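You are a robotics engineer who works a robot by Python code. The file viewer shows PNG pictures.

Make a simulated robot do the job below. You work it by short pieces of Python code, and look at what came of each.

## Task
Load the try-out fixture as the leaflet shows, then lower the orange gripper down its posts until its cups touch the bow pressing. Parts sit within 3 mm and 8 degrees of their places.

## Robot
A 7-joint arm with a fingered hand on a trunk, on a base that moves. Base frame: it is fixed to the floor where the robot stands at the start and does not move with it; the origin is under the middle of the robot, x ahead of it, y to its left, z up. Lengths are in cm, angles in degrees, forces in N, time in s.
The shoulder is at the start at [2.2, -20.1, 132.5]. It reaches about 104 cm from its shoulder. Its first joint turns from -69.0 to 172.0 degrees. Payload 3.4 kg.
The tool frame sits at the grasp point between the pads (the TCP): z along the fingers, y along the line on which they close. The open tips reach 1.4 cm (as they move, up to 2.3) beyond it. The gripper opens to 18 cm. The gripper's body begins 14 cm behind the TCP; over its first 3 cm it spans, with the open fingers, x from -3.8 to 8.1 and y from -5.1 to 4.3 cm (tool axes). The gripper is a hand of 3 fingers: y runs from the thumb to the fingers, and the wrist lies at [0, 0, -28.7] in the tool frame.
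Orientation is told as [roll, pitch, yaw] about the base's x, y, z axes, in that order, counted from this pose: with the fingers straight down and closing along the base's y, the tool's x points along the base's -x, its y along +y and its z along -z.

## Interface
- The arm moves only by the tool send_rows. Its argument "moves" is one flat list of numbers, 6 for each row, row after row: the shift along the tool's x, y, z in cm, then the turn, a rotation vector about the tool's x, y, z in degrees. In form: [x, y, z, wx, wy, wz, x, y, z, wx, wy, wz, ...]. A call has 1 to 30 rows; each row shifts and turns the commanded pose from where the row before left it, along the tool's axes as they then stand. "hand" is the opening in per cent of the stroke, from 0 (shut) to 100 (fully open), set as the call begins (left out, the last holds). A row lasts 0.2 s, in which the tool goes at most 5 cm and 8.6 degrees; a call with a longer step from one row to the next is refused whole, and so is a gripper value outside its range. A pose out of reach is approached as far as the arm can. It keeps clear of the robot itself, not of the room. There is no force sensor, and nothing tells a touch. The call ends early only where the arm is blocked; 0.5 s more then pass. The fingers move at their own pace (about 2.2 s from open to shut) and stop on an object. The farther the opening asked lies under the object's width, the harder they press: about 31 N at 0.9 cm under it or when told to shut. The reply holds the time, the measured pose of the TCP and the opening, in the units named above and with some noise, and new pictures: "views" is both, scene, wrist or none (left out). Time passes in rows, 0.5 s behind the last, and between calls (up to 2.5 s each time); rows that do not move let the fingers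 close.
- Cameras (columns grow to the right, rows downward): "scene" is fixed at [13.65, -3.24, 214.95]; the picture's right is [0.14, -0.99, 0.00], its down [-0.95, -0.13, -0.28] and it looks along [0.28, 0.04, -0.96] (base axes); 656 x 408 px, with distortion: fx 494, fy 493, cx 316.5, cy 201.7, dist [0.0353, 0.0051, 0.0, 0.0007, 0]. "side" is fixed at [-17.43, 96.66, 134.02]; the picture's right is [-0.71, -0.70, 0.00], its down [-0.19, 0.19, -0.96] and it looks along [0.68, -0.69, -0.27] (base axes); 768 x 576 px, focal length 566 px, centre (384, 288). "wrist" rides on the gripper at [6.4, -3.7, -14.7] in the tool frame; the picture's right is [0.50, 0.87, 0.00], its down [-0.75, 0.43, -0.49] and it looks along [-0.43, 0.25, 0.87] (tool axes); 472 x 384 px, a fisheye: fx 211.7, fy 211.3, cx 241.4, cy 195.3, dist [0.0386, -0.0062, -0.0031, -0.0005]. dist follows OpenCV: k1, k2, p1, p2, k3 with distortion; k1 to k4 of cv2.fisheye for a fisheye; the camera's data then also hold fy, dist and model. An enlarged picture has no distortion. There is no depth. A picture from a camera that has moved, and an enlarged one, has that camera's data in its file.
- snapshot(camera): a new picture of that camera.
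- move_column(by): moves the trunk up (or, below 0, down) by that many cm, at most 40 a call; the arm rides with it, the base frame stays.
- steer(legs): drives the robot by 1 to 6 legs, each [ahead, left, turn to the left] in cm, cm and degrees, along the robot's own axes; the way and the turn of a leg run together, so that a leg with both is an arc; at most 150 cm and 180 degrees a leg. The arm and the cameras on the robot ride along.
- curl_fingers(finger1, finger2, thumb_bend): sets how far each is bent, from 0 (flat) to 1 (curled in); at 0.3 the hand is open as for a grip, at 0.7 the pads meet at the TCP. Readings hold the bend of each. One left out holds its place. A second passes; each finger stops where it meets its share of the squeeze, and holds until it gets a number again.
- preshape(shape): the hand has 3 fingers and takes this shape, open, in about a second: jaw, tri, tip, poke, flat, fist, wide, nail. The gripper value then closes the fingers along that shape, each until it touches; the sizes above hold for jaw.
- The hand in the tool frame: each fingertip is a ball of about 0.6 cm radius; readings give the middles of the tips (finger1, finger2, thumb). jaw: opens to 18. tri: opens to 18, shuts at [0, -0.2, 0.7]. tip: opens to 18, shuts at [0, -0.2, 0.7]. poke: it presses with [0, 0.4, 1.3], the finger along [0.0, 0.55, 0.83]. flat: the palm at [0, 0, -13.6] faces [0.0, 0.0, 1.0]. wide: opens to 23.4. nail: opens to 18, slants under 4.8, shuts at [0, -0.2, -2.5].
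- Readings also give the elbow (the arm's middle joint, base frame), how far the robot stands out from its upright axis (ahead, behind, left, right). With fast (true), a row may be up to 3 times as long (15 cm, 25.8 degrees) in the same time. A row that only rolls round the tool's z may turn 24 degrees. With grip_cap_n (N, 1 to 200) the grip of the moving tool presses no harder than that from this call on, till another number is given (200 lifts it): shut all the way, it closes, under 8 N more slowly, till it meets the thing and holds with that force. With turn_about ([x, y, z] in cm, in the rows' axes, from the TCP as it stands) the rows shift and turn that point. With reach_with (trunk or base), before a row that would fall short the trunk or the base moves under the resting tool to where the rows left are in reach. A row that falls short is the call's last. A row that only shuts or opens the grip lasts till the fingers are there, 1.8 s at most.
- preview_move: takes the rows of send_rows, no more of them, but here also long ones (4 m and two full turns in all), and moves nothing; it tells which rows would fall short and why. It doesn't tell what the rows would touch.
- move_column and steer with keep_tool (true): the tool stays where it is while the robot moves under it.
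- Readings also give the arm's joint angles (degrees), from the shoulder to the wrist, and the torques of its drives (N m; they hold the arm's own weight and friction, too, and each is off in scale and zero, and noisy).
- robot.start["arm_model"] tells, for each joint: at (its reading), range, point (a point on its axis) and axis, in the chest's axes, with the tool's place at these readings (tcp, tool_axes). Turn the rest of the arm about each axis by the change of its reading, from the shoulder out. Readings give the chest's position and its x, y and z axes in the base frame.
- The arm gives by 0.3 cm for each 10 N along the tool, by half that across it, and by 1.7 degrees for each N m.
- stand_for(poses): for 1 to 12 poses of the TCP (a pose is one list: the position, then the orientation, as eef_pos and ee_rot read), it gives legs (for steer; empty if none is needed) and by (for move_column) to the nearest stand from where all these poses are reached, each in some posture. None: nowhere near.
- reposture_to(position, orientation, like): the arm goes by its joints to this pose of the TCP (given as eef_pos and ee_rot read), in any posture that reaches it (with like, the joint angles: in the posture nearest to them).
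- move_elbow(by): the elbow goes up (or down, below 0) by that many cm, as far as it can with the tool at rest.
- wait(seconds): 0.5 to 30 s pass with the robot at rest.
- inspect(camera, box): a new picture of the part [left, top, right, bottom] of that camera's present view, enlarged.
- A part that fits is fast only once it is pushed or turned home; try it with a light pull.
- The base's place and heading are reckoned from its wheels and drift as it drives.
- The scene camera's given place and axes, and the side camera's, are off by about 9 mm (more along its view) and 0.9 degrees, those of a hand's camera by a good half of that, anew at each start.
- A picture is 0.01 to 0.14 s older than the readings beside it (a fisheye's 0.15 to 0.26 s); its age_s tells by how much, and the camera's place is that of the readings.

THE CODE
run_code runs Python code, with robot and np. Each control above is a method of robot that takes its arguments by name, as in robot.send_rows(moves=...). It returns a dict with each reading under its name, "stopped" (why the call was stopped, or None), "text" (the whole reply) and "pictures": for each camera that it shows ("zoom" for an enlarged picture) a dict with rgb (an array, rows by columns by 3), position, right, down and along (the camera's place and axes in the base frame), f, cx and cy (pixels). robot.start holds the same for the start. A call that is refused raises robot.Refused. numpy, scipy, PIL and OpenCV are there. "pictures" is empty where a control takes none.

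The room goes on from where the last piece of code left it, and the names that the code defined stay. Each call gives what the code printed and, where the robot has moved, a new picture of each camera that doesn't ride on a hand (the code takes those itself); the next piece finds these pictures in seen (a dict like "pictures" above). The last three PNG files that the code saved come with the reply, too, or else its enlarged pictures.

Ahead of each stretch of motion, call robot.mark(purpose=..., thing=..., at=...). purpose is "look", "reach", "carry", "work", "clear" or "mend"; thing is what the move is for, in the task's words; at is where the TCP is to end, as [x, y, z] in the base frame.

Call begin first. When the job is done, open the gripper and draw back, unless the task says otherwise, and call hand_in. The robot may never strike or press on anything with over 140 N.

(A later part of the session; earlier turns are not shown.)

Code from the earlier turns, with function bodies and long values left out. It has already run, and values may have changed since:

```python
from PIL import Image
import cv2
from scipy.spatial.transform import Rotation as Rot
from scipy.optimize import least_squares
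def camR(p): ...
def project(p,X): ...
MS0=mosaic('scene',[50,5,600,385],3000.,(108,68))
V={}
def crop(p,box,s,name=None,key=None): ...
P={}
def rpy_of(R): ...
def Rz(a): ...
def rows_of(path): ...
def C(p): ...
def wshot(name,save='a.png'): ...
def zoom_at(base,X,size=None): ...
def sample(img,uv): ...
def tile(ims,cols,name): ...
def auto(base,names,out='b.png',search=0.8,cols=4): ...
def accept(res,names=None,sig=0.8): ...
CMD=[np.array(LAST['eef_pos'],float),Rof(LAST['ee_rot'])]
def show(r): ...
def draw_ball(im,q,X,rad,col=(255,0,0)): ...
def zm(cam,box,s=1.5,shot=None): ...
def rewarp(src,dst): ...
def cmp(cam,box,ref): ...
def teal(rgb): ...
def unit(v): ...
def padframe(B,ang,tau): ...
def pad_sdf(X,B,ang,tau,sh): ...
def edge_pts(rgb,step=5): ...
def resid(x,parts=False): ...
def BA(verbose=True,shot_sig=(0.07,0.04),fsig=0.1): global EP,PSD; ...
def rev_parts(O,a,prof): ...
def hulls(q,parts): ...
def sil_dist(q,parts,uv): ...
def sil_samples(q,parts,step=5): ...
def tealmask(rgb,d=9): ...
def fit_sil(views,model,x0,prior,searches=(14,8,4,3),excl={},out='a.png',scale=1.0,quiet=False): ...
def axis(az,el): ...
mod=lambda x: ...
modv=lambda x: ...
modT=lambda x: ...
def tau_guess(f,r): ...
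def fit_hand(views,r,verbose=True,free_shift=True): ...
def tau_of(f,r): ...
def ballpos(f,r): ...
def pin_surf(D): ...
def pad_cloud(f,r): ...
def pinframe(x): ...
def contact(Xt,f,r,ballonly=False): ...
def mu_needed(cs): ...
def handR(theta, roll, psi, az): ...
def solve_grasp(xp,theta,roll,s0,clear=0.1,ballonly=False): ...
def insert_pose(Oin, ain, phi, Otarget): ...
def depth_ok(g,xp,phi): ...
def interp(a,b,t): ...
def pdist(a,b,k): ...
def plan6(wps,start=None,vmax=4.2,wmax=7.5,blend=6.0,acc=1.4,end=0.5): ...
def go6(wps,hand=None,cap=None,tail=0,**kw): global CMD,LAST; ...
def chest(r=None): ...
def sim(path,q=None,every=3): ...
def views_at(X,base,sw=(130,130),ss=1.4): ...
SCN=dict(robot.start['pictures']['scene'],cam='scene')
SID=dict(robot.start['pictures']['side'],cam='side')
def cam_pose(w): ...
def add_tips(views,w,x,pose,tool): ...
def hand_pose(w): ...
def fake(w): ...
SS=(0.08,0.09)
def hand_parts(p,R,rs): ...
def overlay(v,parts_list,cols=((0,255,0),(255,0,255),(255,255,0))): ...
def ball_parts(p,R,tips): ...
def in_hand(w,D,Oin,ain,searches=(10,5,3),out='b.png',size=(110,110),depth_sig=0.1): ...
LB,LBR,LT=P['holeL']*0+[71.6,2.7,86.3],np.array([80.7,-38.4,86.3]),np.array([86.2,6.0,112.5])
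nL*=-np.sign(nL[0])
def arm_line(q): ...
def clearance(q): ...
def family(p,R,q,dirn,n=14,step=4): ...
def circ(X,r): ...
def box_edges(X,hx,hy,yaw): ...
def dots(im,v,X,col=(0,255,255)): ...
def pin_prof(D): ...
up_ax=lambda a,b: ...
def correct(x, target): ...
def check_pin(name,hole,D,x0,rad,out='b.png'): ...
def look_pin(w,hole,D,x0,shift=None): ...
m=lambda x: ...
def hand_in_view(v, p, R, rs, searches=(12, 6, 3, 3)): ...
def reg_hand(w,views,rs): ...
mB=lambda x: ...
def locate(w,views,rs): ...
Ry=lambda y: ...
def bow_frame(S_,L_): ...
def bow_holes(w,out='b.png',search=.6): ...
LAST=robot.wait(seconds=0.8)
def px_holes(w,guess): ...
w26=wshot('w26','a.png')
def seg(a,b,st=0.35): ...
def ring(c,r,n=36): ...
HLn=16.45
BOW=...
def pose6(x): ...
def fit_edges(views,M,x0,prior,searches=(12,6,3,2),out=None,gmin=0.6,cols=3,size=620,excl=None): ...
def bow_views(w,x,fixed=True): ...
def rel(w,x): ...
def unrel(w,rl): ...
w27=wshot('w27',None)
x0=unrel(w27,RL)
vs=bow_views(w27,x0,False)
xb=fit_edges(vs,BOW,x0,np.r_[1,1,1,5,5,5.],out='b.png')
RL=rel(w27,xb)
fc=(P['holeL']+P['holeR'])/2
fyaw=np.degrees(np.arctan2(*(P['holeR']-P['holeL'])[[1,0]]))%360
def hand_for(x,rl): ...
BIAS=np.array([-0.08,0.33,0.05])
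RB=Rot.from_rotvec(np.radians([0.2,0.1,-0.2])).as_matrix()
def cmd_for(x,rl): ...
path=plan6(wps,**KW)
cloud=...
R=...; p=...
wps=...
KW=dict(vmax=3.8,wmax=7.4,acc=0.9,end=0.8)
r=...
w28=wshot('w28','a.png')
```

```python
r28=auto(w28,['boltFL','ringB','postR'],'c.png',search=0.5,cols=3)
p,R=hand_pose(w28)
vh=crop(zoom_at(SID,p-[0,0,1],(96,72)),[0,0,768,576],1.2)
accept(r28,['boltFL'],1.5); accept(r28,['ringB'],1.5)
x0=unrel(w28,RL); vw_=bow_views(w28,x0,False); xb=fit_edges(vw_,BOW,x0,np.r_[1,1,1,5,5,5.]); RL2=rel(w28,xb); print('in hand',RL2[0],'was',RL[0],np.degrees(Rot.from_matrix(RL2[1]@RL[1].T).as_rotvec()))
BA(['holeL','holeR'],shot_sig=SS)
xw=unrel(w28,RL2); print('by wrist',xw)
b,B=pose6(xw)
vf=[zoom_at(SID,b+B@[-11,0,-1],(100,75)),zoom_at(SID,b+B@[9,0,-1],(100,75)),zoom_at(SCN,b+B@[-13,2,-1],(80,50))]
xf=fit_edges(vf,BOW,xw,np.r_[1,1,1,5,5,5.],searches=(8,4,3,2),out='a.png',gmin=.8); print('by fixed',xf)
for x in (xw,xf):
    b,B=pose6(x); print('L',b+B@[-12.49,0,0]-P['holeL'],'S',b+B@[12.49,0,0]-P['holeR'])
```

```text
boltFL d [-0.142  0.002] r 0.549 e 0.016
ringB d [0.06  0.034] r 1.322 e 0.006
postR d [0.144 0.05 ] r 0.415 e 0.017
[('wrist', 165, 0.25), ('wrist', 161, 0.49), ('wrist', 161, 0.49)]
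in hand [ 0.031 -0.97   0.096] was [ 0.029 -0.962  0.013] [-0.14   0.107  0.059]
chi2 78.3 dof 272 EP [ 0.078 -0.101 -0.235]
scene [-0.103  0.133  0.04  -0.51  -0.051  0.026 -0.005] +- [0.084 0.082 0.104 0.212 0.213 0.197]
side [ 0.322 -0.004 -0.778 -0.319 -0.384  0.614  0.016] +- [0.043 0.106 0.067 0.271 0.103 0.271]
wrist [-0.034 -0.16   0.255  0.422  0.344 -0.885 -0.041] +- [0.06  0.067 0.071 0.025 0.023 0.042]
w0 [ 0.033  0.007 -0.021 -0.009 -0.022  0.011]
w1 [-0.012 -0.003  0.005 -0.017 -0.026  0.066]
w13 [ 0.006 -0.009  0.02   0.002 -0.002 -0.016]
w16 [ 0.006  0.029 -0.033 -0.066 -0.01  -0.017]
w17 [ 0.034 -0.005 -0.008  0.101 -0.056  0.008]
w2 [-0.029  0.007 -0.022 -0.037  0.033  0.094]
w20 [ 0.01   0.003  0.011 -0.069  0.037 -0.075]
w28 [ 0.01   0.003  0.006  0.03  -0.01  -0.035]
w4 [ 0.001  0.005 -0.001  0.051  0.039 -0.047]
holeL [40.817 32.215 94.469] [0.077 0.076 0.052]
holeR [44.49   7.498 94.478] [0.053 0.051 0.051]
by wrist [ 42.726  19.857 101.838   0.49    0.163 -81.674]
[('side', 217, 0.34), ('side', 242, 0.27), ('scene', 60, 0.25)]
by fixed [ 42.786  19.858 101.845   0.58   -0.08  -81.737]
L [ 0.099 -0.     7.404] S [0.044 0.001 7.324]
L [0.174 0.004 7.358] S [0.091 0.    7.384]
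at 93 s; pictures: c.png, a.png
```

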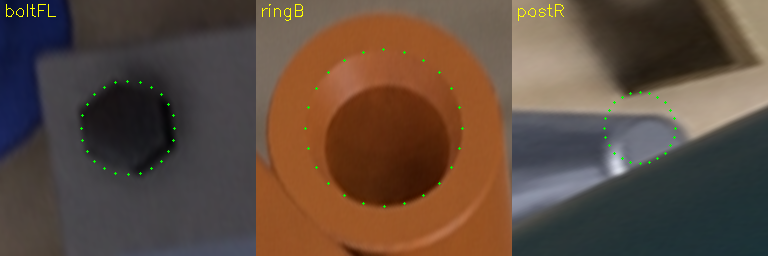

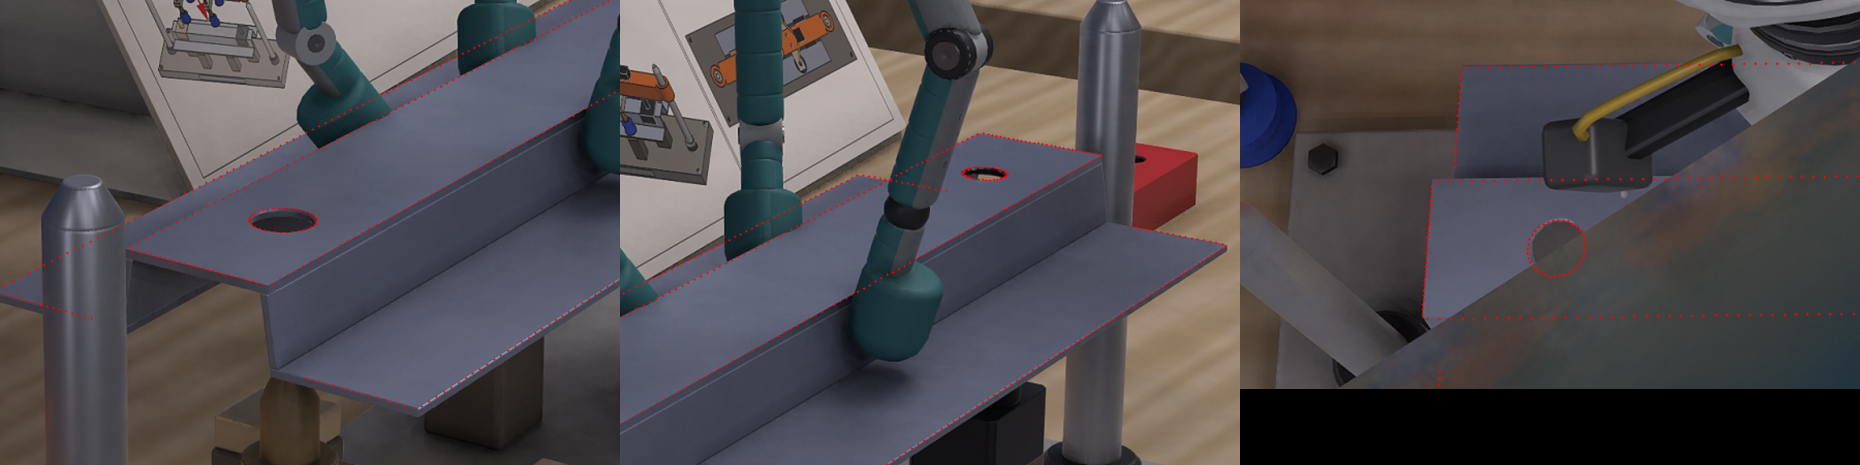

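```python
fc=(P['holeL']+P['holeR'])/2; fyaw=np.degrees(np.arctan2(*(P['holeR']-P['holeL'])[[1,0]]))
def move_obj(xnow,xto):
    b,B=pose6(np.array(xnow,float)); b2,B2=pose6(np.array(xto,float)); Q=B2@B.T
    return (b2+Q@(CMD[0]+BIAS-b)-BIAS,Q@CMD[1])
xn=0.35*xw+0.65*xf
t1=move_obj(xn,[fc[0],fc[1],99.5,0,0,fyaw]); t2=move_obj(xn,[fc[0],fc[1],97.75,0,0,fyaw])
r=go6([t1+(0.8,),t2],vmax=1.0,acc=.5,end=.25)
w29=wshot('w29',None); x0=np.r_[fc[:2],97.75,0,0,fyaw]; b,B=pose6(x0)
vf=[zoom_at(SID,b+B@[-11,0,-1],(100,75)),zoom_at(SID,b+B@[9,0,-1],(100,75)),zoom_at(SCN,b+B@[-13,2,-1],(80,50))]
xf=fit_edges(vf,BOW,x0,np.r_[1,1,1,5,5,5.],searches=(10,6,3,2),out='a.png',gmin=.8); print('by fixed',xf)
b,B=pose6(xf); print('L',b+B@[-12.49,0,0]-P['holeL'],'S',b+B@[12.49,0,0]-P['holeR'])
tile([zoom_at(w29,b+B@[s*12.49,0,0],(50,50))['rgb'] for s in(-1,1)],2,'b.png')
```

```text
rows 7 cmd [43.596 19.622 97.623] err [-0.006  0.338  0.177] rot err [ 0.27  -0.183 -0.395]
{'stopped': None, 'time': 94.4, 'eef_pos': [43.59, 19.96, 97.8], 'ee_rot': [-2.6, -0.7, -82.0], 'width': 4.79, 'bend': [0.56, 0.56, 0.62], 'fingertips': [[3.44, 1.77, 0.75], [-3.27, 1.84, 0.79], [-0.02, -3.63, 1.25]], 'joint angles': [79.5, 52.6, -85.5, 115.9, -95.4, 89.5, -80.8], 'joint torques': [17.53, 1.72, 10.69, 2.23, 1.27, -0.26, 0.22], 'elbow': [58.01, -12.19, 127.47], 'robot x, y, heading': [4.43, 3.59, 44.2], 'trunk travel left (down, up)': [-43.1, 11.1]}
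[('side', 193, 0.32), ('side', 250, 0.29), ('scene', 92, 0.24)]
by fixed [ 42.735  19.847  97.859   0.14   -0.065 -81.784]
L [ 0.133 -0.006  3.376] S [ 0.03  -0.012  3.395]
at 94 s; pictures: scene, side, a.png, b.png
```

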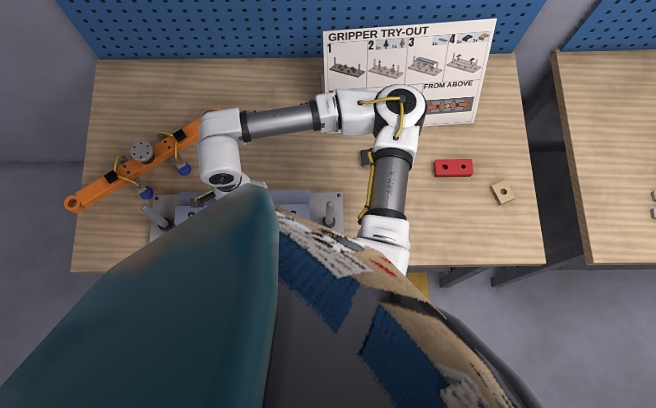

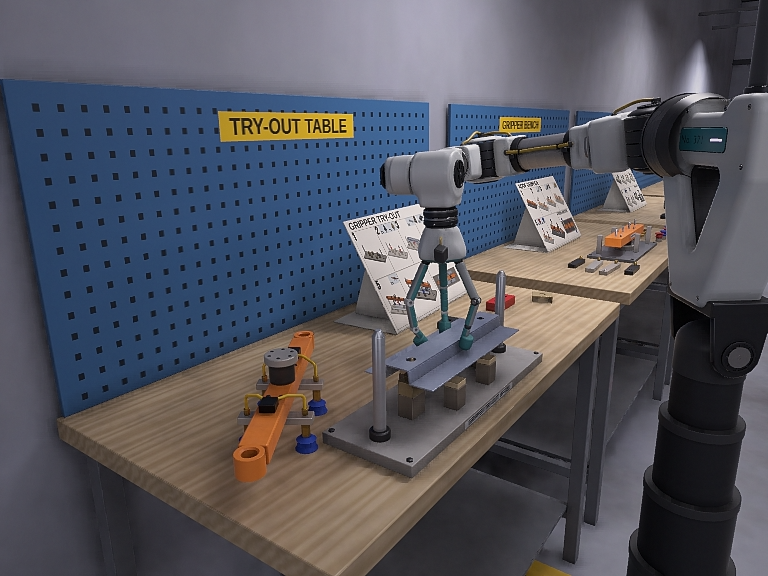

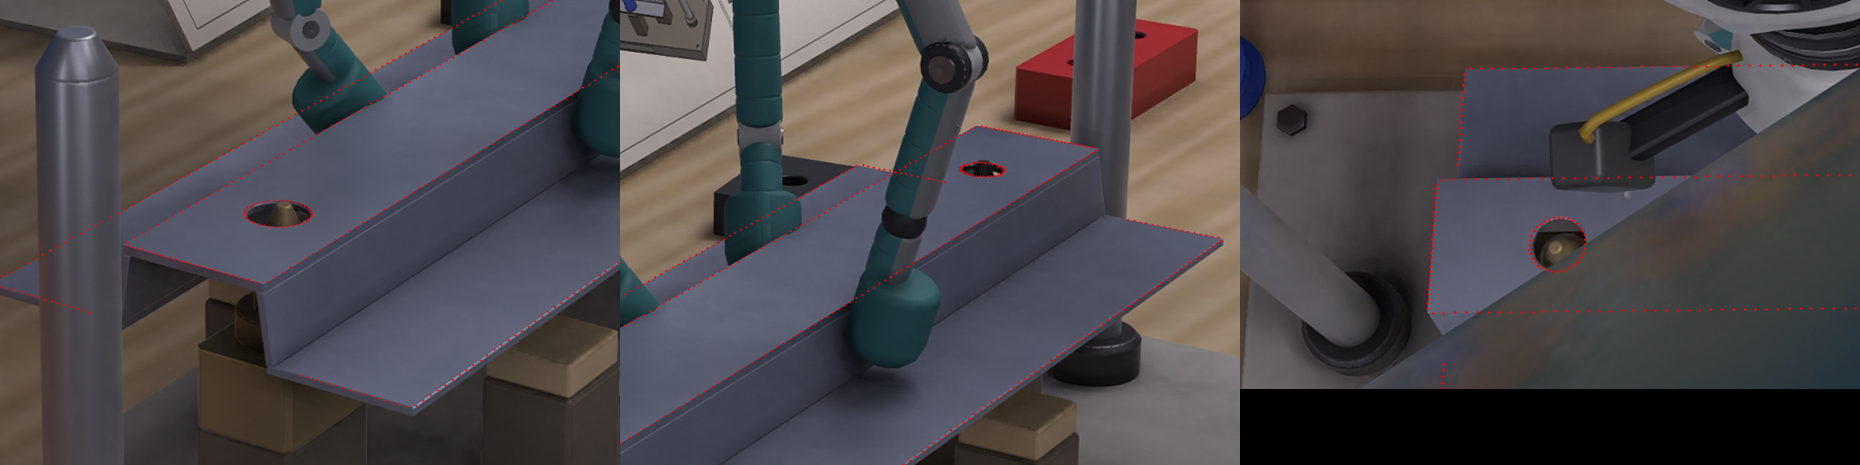

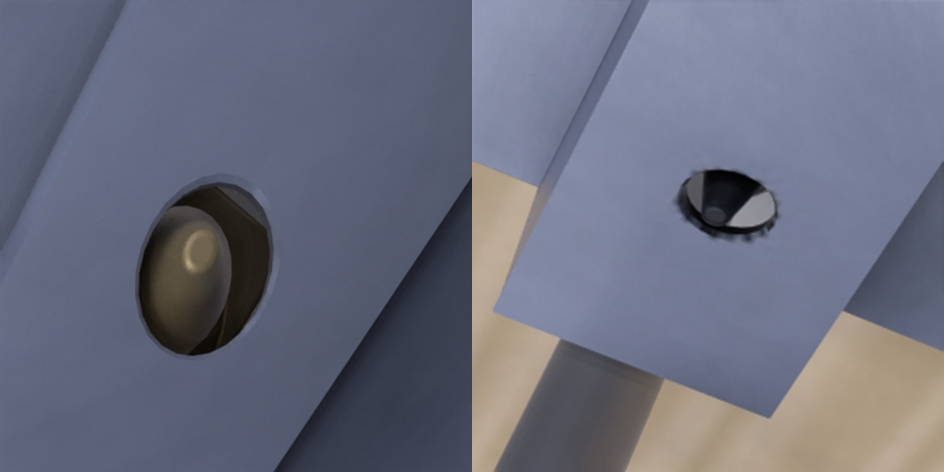

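```python
t1=move_obj(xf,[fc[0]-.02,fc[1],97.4,0,0,fyaw+.05]); t2=move_obj(xf,[fc[0]-.02,fc[1],95.45,0,0,fyaw+.05])
r=go6([t1+(0.2,),t2],vmax=.45,acc=.4,end=.2)
w30=wshot('w30',None); x0=np.r_[fc[:2],95.5,0,0,fyaw]; b,B=pose6(x0)
vf=[zoom_at(SID,b+B@[-11,0,-1],(100,75)),zoom_at(SID,b+B@[9,0,-1],(100,75)),zoom_at(SCN,b+B@[-13,2,-1],(80,50))]
xf=fit_edges(vf,BOW,x0,np.r_[1,1,1,5,5,5.],searches=(10,6,3,2),out='a.png',gmin=.8); print('by fixed',xf)
b,B=pose6(xf); print('L',b+B@[-12.49,0,0]-P['holeL'],'S',b+B@[12.49,0,0]-P['holeR'])
tile([zoom_at(w30,b+B@[s*12.49,0,0],(60,60))['rgb'] for s in(-1,1)],2,'b.png')
```

```text
rows 7 cmd [43.493 19.635 95.212] err [0.077 0.405 0.348] rot err [ 0.069  0.051 -0.186]
{'stopped': None, 'time': 96.0, 'eef_pos': [43.57, 20.04, 95.56], 'ee_rot': [-3.0, -0.8, -81.5], 'width': 4.79, 'bend': [0.56, 0.56, 0.62], 'fingertips': [[3.44, 1.77, 0.75], [-3.27, 1.84, 0.79], [-0.02, -3.63, 1.25]], 'joint angles': [77.3, 52.4, -86.4, 115.0, -97.4, 87.5, -81.8], 'joint torques': [17.23, 2.19, 9.97, 2.95, 1.33, -0.2, 0.19], 'elbow': [57.77, -12.04, 126.84], 'robot x, y, heading': [4.43, 3.59, 44.2], 'trunk travel left (down, up)': [-43.1, 11.1]}
[('side', 208, 0.29), ('side', 241, 0.31), ('scene', 63, 0.23)]
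by fixed [ 42.563  19.882  95.537   0.169  -0.024 -81.416]
L [-0.118  0.017  1.063] S [-0.063  0.034  1.064]
at 96 s; pictures: scene, side, a.png, b.png
```

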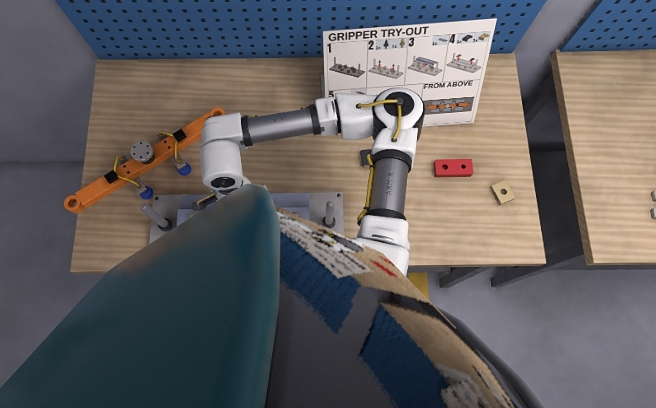

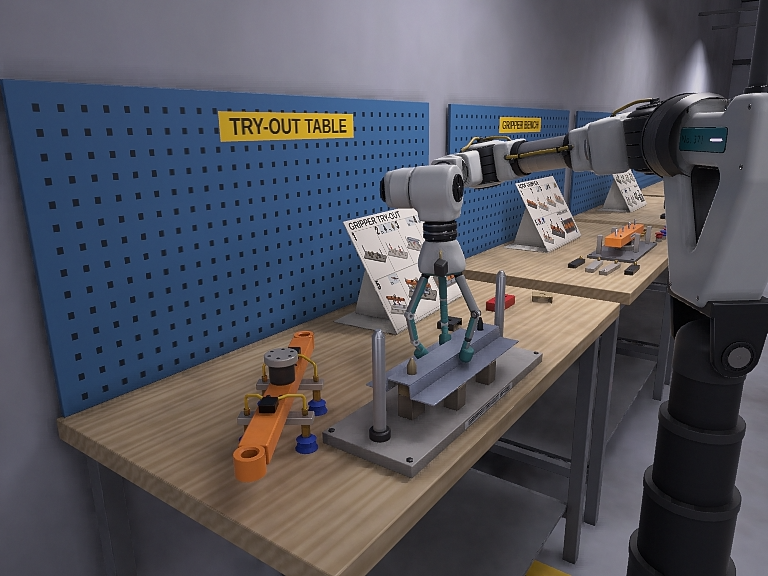

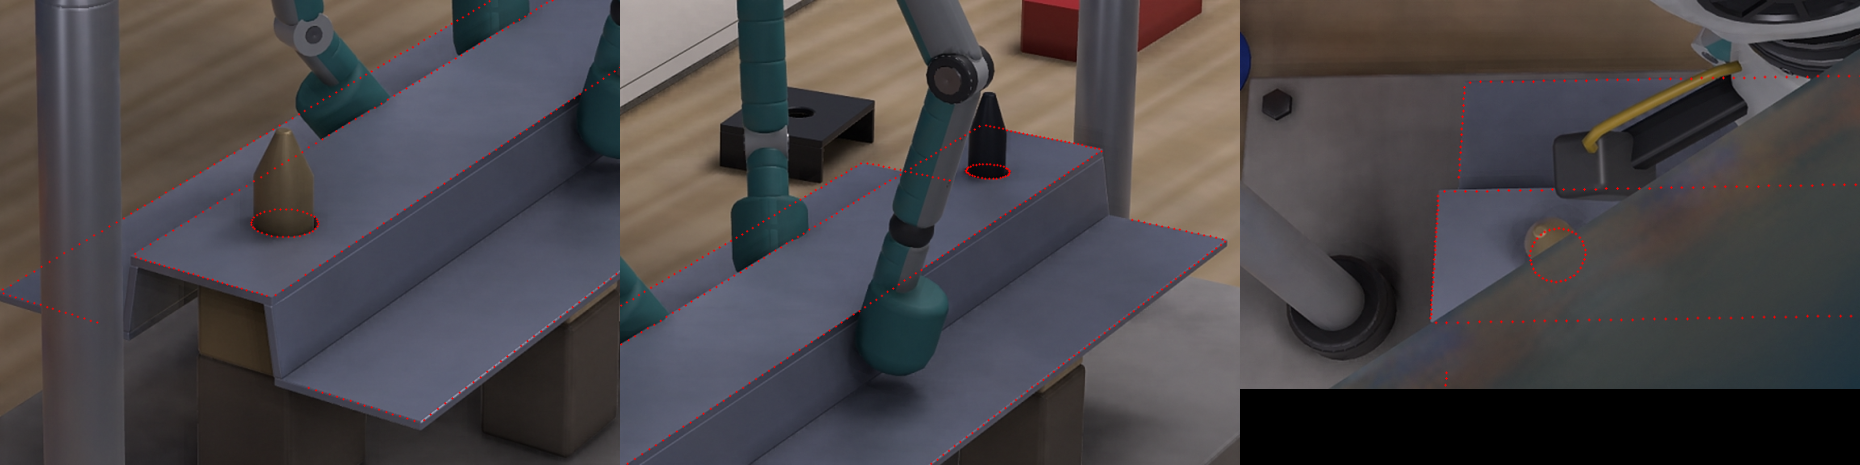

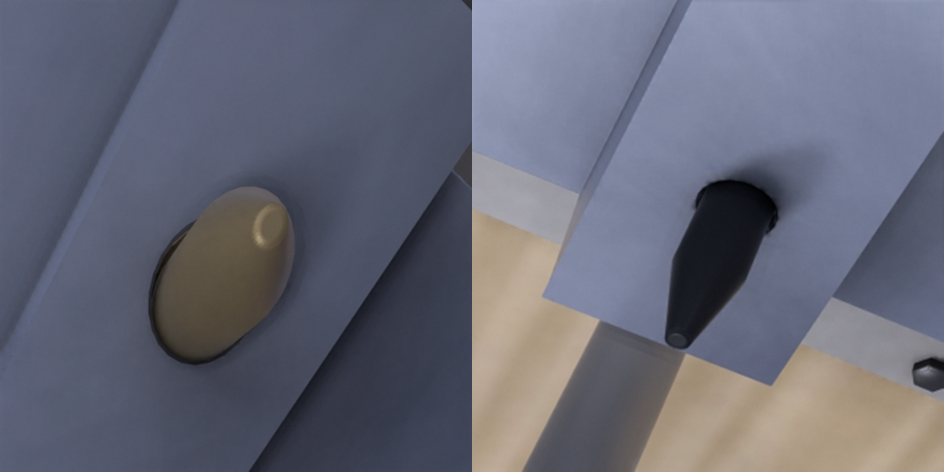

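```python
r=go6([(CMD[0]+[0.07,-0.02,-0.12],CMD[1])])
robot.mark(purpose='clear',thing='bow pressing',at=[43.7,19.9,102])
r=go6([],hand=54,tail=1)
r=go6([(CMD[0]+[0,0,6.5],CMD[1])],vmax=2.4,acc=1.0,end=1.6)
x0=np.r_[fc[:2],95.45,0,0,fyaw]; b,B=pose6(x0)
vf=[zoom_at(SID,b+B@[-11,0,-1],(100,75)),zoom_at(SID,b+B@[9,0,-1],(100,75)),zoom_at(SCN,b+B@[-13,2,-1],(80,50))]
XBOW=fit_edges(vf,BOW,x0,np.r_[1,1,1,5,5,5.],searches=(8,4,3,2),out='a.png',gmin=.8); print('by fixed',XBOW)
b,B=pose6(XBOW); print('L',b+B@[-12.49,0,0]-P['holeL'],'S',b+B@[12.49,0,0]-P['holeR'])
# cap model: origin on top at the hole, x along the channel
def capmodel(rh):
    hx,hy,h=2.2,2.78,1.8
    return np.vstack([seg([-hx,s*hy,0],[hx,s*hy,0],.12) for s in(1,-1)]+[seg([s*hx,-hy,0],[s*hx,hy,0],.12) for s in(1,-1)]+[ring([0,0,0],rh)])
CAPB,CAPT=capmodel(.69),capmodel(.89)
xcB=fit_edges([crop(MS0,[1840,830,2060,1010],3),V['dB']],CAPB,np.r_[P['capB'],0,0,194.8],np.r_[1,1,1,.1,.1,5],searches=(8,4,3),out='b.png',gmin=.5); print(xcB)
xcT=fit_edges([crop(MS0,[2620,1030,2840,1240],3),V['w0a']],CAPT,np.r_[P['capT'],0,0,120.7],np.r_[1,1,1,.1,.1,5],searches=(8,4,3),out='c.png',gmin=.5); print(xcT)
```

```text
rows 1 cmd [43.563 19.615 95.092] err [-0.003  0.415  0.448] rot err [ 0.168  0.066 -0.186]
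{'stopped': None, 'time': 96.4, 'eef_pos': [43.56, 20.03, 95.54], 'ee_rot': [-3.0, -0.7, -81.5], 'width': 4.8, 'bend': [0.56, 0.56, 0.62], 'fingertips': [[3.44, 1.77, 0.75], [-3.27, 1.84, 0.79], [-0.02, -3.63, 1.25]], 'joint angles': [77.3, 52.4, -86.5, 115.1, -97.4, 87.5, -81.7], 'joint torques': [15.37, 2.59, 9.12, 2.82, 1.35, -0.28, 0.15], 'elbow': [57.77, -12.04, 126.84], 'robot x, y, heading': [4.43, 3.59, 44.2], 'trunk travel left (down, up)': [-43.1, 11.1]}
rows 1 cmd [43.563 19.615 95.092] err [-0.083  0.535  0.108] rot err [ 0.351  0.195 -0.187]
{'stopped': None, 'time': 98.3, 'eef_pos': [43.48, 20.15, 95.2], 'ee_rot': [-3.1, -0.5, -81.5], 'width': 9.95, 'bend': [0.47, 0.48, 0.48], 'fingertips': [[4.98, 2.93, 0.81], [-4.84, 2.79, 0.76], [0.06, -5.48, 0.7]], 'joint angles': [77.1, 52.3, -86.5, 114.8, -97.4, 87.3, -82.0], 'joint torques': [16.7, 2.23, 9.71, 2.48, 1.05, -0.18, 0.17], 'elbow': [57.75, -12.1, 126.28], 'robot x, y, heading': [4.43, 3.59, 44.2], 'trunk travel left (down, up)': [-43.1, 11.1]}
rows 5 cmd [ 43.563  19.615 101.592] err [0.007 0.325 0.198] rot err [ 0.351  0.195 -0.187]
{'stopped': None, 'time': 99.8, 'eef_pos': [43.57, 19.94, 101.79], 'ee_rot': [-3.1, -0.5, -81.5], 'width': 9.83, 'bend': [0.48, 0.48, 0.48], 'fingertips': [[4.86, 2.86, 0.79], [-4.84, 2.79, 0.76], [0.06, -5.48, 0.7]], 'joint angles': [82.0, 52.8, -82.6, 116.3, -91.2, 93.1, -81.1], 'joint torques': [17.18, 1.41, 9.86, 1.39, 1.15, -0.09, 0.18], 'elbow': [58.33, -12.15, 128.77], 'robot x, y, heading': [4.43, 3.59, 44.2], 'trunk travel left (down, up)': [-43.1, 11.1]}
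[('side', 233, 0.24), ('side', 305, 0.24), ('scene', 61, 0.18)]
by fixed [ 42.581  19.88   95.535   0.127  -0.024 -81.399]
L [-0.104  0.015  1.061] S [-0.041  0.033  1.062]
[('scene', 180, 0.56), ('side', 152, 0.46)]
[ 66.115 -10.833  87.843  -0.294   1.749 195.019]
[('scene', 194, 0.32), ('wrist', 157, 0.51)]
[ 60.561 -46.765  87.962  -0.051  -1.026 120.031]
at 100 s; pictures: scene, side, a.png, b.png, c.png
```

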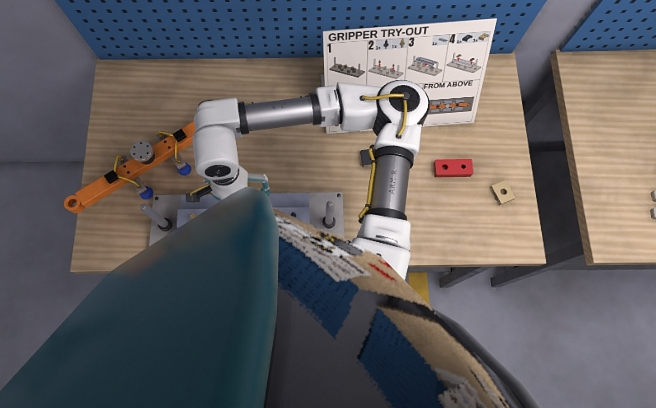

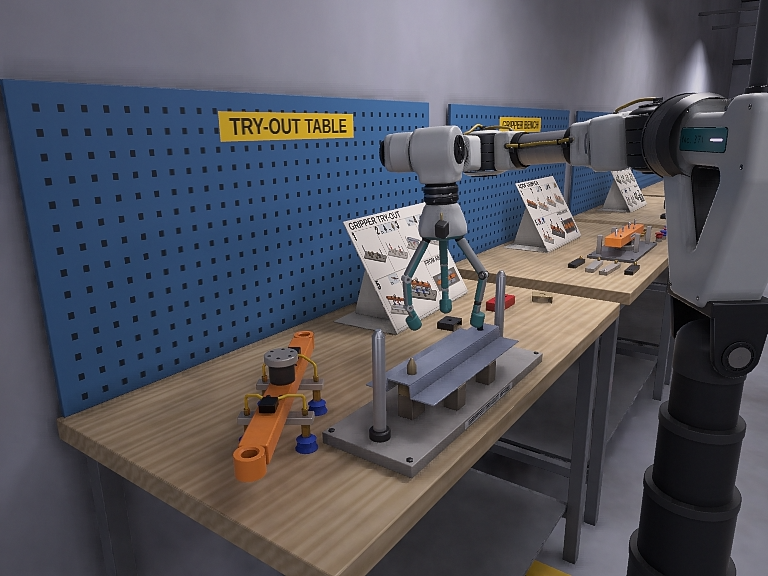

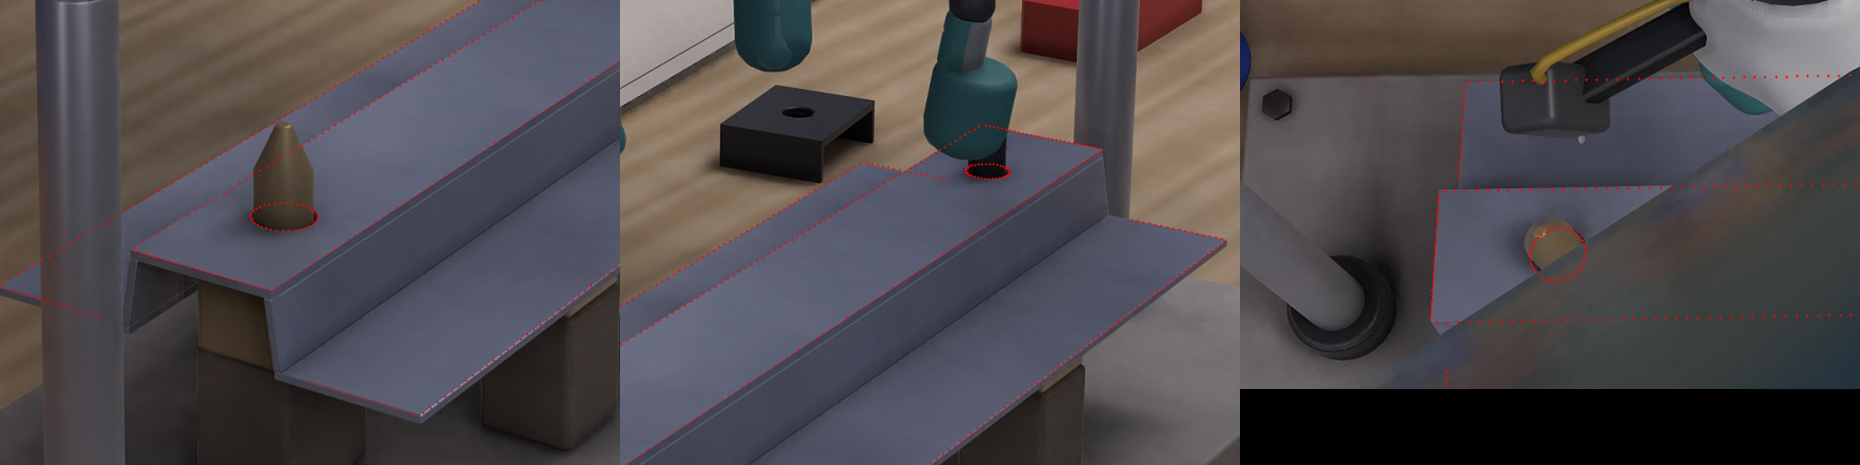

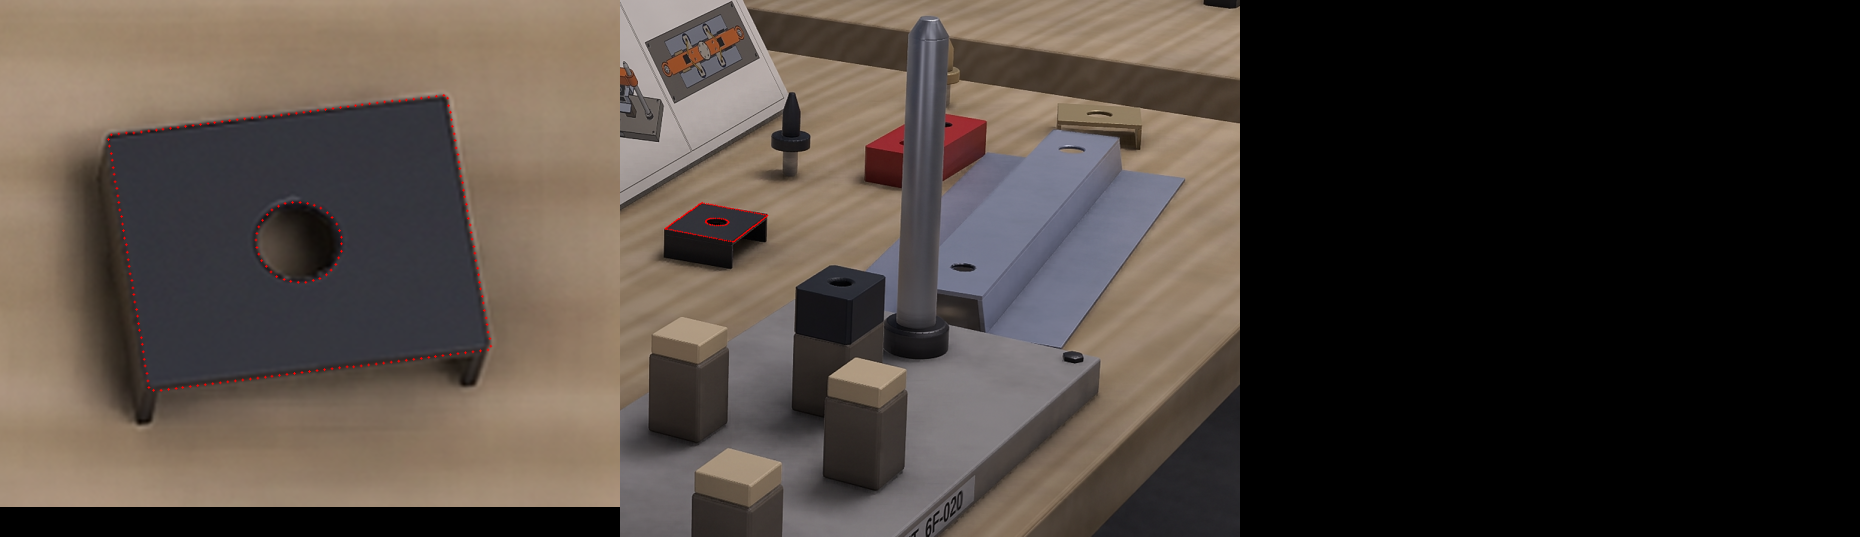

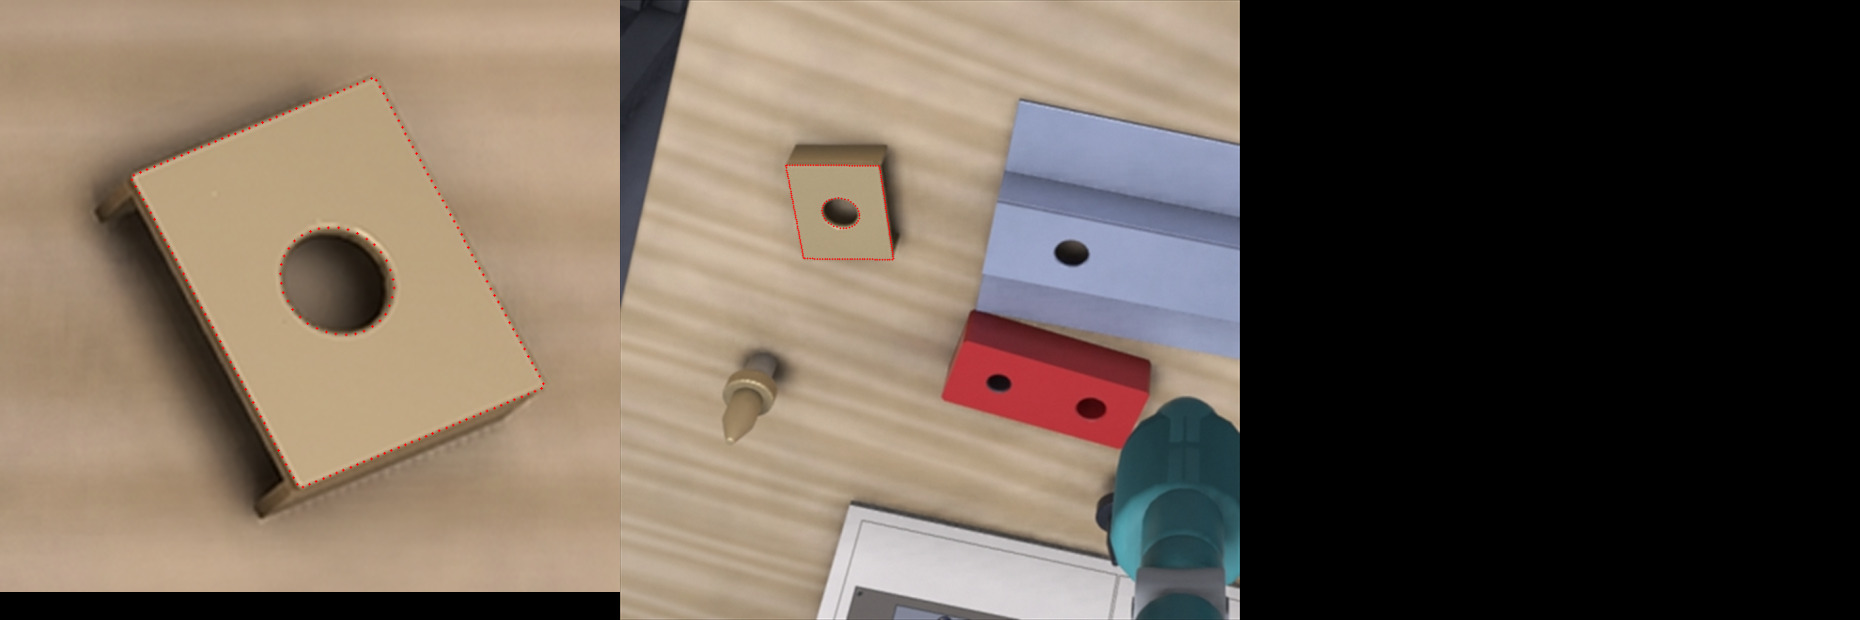

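```python
ZT=86.06
def cap_grip(xc): R=Ry(xc[5]); g=xc[:3]+2.65*R[:,1]; g[2]=ZT+0.97+0.72; return g,R
g,Rg=cap_grip(xcB); print(g)
robot.mark(purpose='reach',thing='black clamp',at=[float(v) for v in g])
BIAS=np.array([-0.08,0.33,0.08]); RB=Rot.from_rotvec(np.radians([0.15,0.05,-0.2])).as_matrix()
r=go6([(CMD[0]+[4,-1,6],Ry(268),4),(np.array([61,0,106.]),Ry(222),8),(g+[0,0,12]-BIAS,RB.T@Rg,4),(g+[0,0,5.5]-BIAS,RB.T@Rg)],hand=14,cap=10,vmax=4,wmax=7.5,acc=1.2,end=.4)
LAST=robot.curl_fingers(finger1=0.65,finger2=0.65,thumb_bend=0.415); print(LAST['bend'],LAST['fingertips'])
w31=wshot('w31','a.png')
vc=[zoom_at(w31,xcB[:3],(110,110)),zoom_at(SID,xcB[:3],(80,60)),zoom_at(SCN,xcB[:3],(66,44))]
x=fit_edges(vc[1:],CAPB,xcB,np.r_[1,1,1,.1,.1,5],searches=(8,4,3),out='b.png',gmin=.5); print('fixed',x)
x=fit_edges(vc[:1],CAPB,np.r_[xcB[:3],0,0,xcB[5]],np.r_[1,1,.01,.01,.01,5],searches=(14,8,4,3),out='c.png',gmin=.5); print('wrist',x,hand_pose(w31)[0]-CMD[0])
```

```text
[ 66.802 -13.393  87.75 ]
rows 18 cmd [ 66.882 -13.723  93.17 ] err [-0.012  0.363  0.03 ] rot err [ 0.176 -0.046 -0.018]
{'stopped': None, 'time': 103.8, 'eef_pos': [66.87, -13.36, 93.2], 'ee_rot': [0.0, 0.1, -164.8], 'width': 2.56, 'bend': [0.64, 0.64, 0.64], 'fingertips': [[1.62, 0.84, 0.73], [-1.73, 0.94, 0.75], [-0.02, -1.92, 0.7]], 'joint angles': [74.1, 99.5, -91.5, 100.0, -90.8, 72.1, -60.5], 'joint torques': [4.64, 6.28, 9.82, 1.26, 0.88, -0.27, 0.19], 'elbow': [44.41, -39.34, 133.11], 'robot x, y, heading': [4.43, 3.58, 44.2], 'trunk travel left (down, up)': [-43.1, 11.1]}
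[0.65, 0.65, 0.42] [[1.47, 0.83, 0.62], [-1.59, 0.82, 0.64], [-0.05, -5.69, 0.99]]
[('side', 179, 0.16), ('scene', 166, 0.81)]
fixed [ 66.156 -10.802  87.865   0.04   -0.149 194.563]
[('wrist', 172, 0.47)]
wrist [ 66.13  -10.81   88.068  -0.     -0.001 194.326] [-0.221  0.226  0.064]
at 105 s; pictures: scene, side, a.png, b.png, c.png
```

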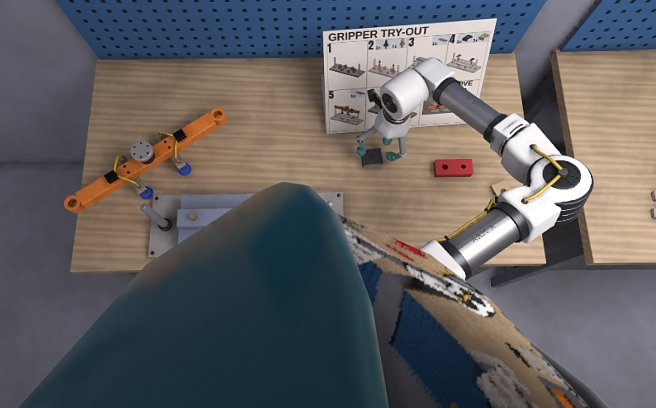

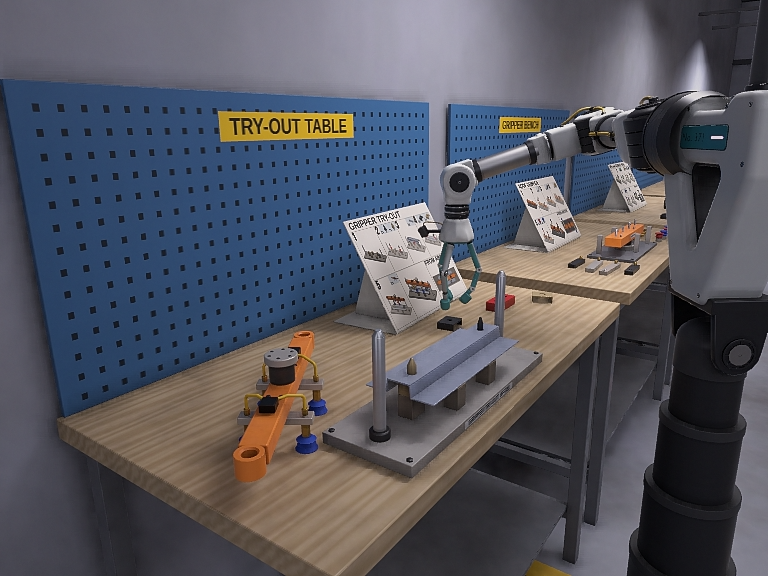

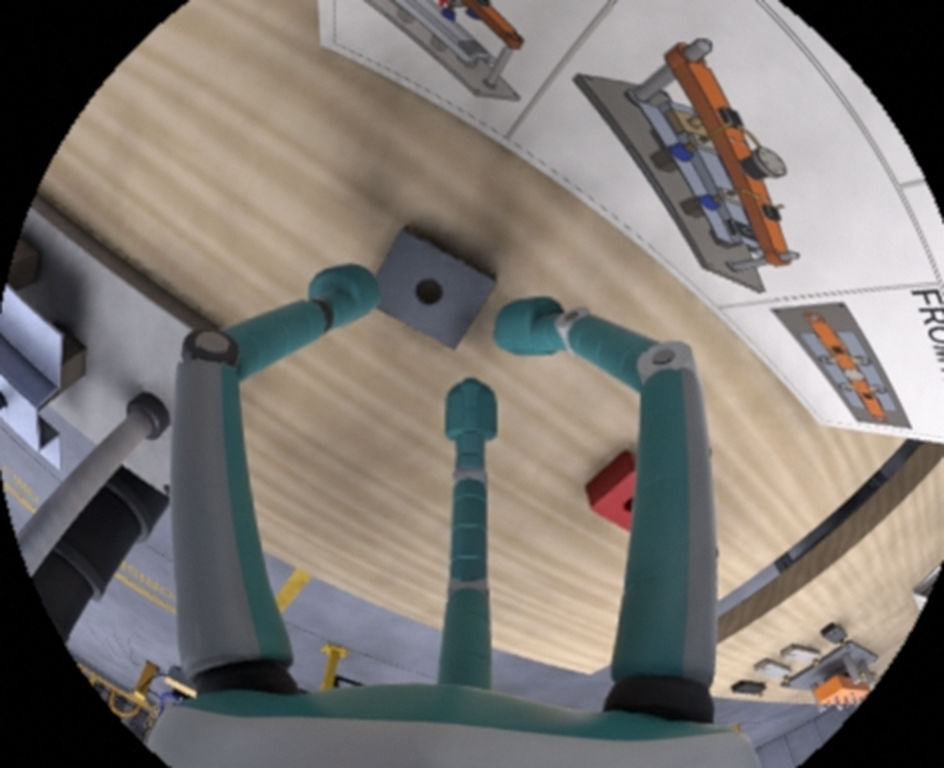

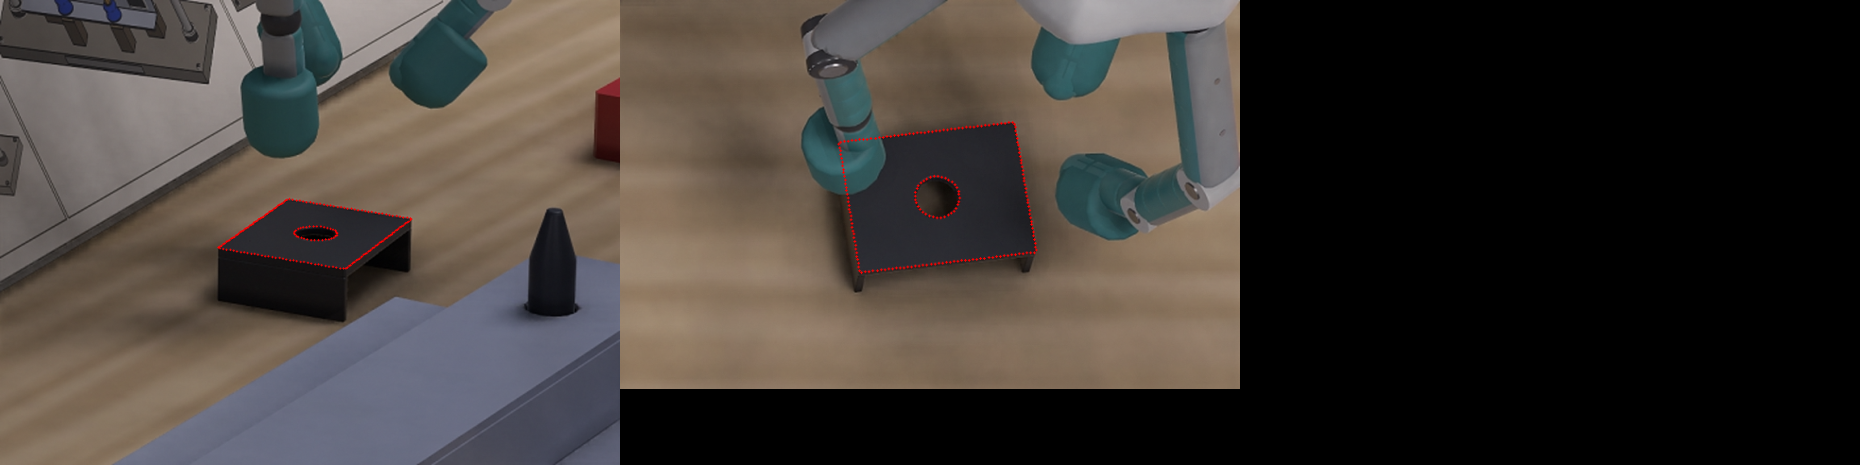

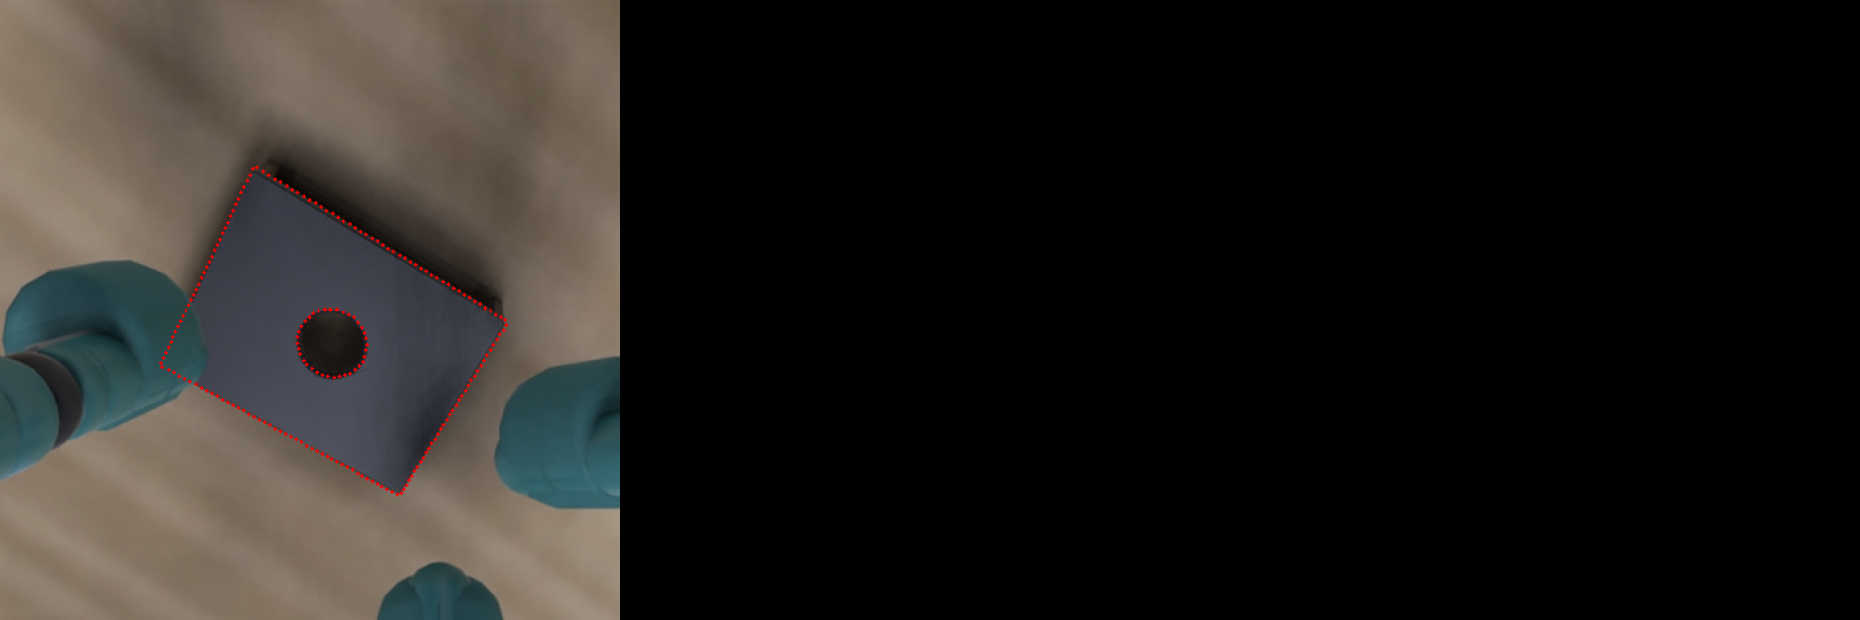

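```python
print(robot.preview_move(moves=[0,0,0,0,0,0])['text'])
xcB=np.array([66.15,-10.81,87.87,0,0,194.6]); g,Rg=cap_grip(xcB); BIAS=np.array([-0.13,0.3,0.05])
r=go6([(g+[0,0,2.6]-BIAS+0.1*Rg[:,1],RB.T@Rg,1.2),(g-BIAS,RB.T@Rg)],vmax=1.4,acc=.6,end=.25)
if LAST['fingertips'][2][1]<-6.5:
    LAST=robot.curl_fingers(thumb_bend=0.7); print(LAST['time'],LAST['bend'],LAST['fingertips'])
    LAST=robot.wait(seconds=0.5); print(LAST['time'],LAST['bend'],LAST['fingertips'])
    w32=wshot('w32',None); v=crop(zoom_at(w32,xcB[:3],(150,150)),[0,0,472,472],2); Image.fromarray(v['rgb']).save('a.png')
    Image.fromarray(zoom_at(SID,xcB[:3],(80,60))['rgb']).save('b.png')
```

```text
every row is in reach
fingertips at the last pose, as now bent (base frame): [[68.5, -13.9, 92.6], [65.5, -14.7, 92.6], [65.3, -7.9, 92.3]]
rows 7 cmd [ 66.948 -13.674  87.7  ] err [-0.128  0.224  0.04 ] rot err [ 0.221  0.172 -0.1  ]
{'stopped': None, 'time': 107.1, 'eef_pos': [66.82, -13.45, 87.74], 'ee_rot': [-0.1, -0.1, -165.3], 'width': 6.7, 'bend': [0.65, 0.65, 0.41], 'fingertips': [[1.47, 0.83, 0.62], [-1.59, 0.82, 0.64], [-0.1, -7.27, 0.68]], 'joint angles': [69.9, 96.2, -95.4, 96.8, -91.3, 64.0, -59.8], 'joint torques': [5.31, 7.88, 9.23, 0.88, 1.01, -0.28, 0.13], 'elbow': [46.04, -37.52, 132.61], 'robot x, y, heading': [4.43, 3.59, 44.2], 'trunk travel left (down, up)': [-43.1, 11.1]}
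108.5 [0.65, 0.65, 0.46] [[1.48, 0.87, 0.77], [-1.59, 0.82, 0.64], [-0.08, -5.48, 0.96]]
109.0 [0.65, 0.65, 0.46] [[1.48, 0.87, 0.77], [-1.59, 0.82, 0.64], [-0.08, -5.48, 0.96]]
at 109 s; pictures: scene, side, a.png, b.png
```

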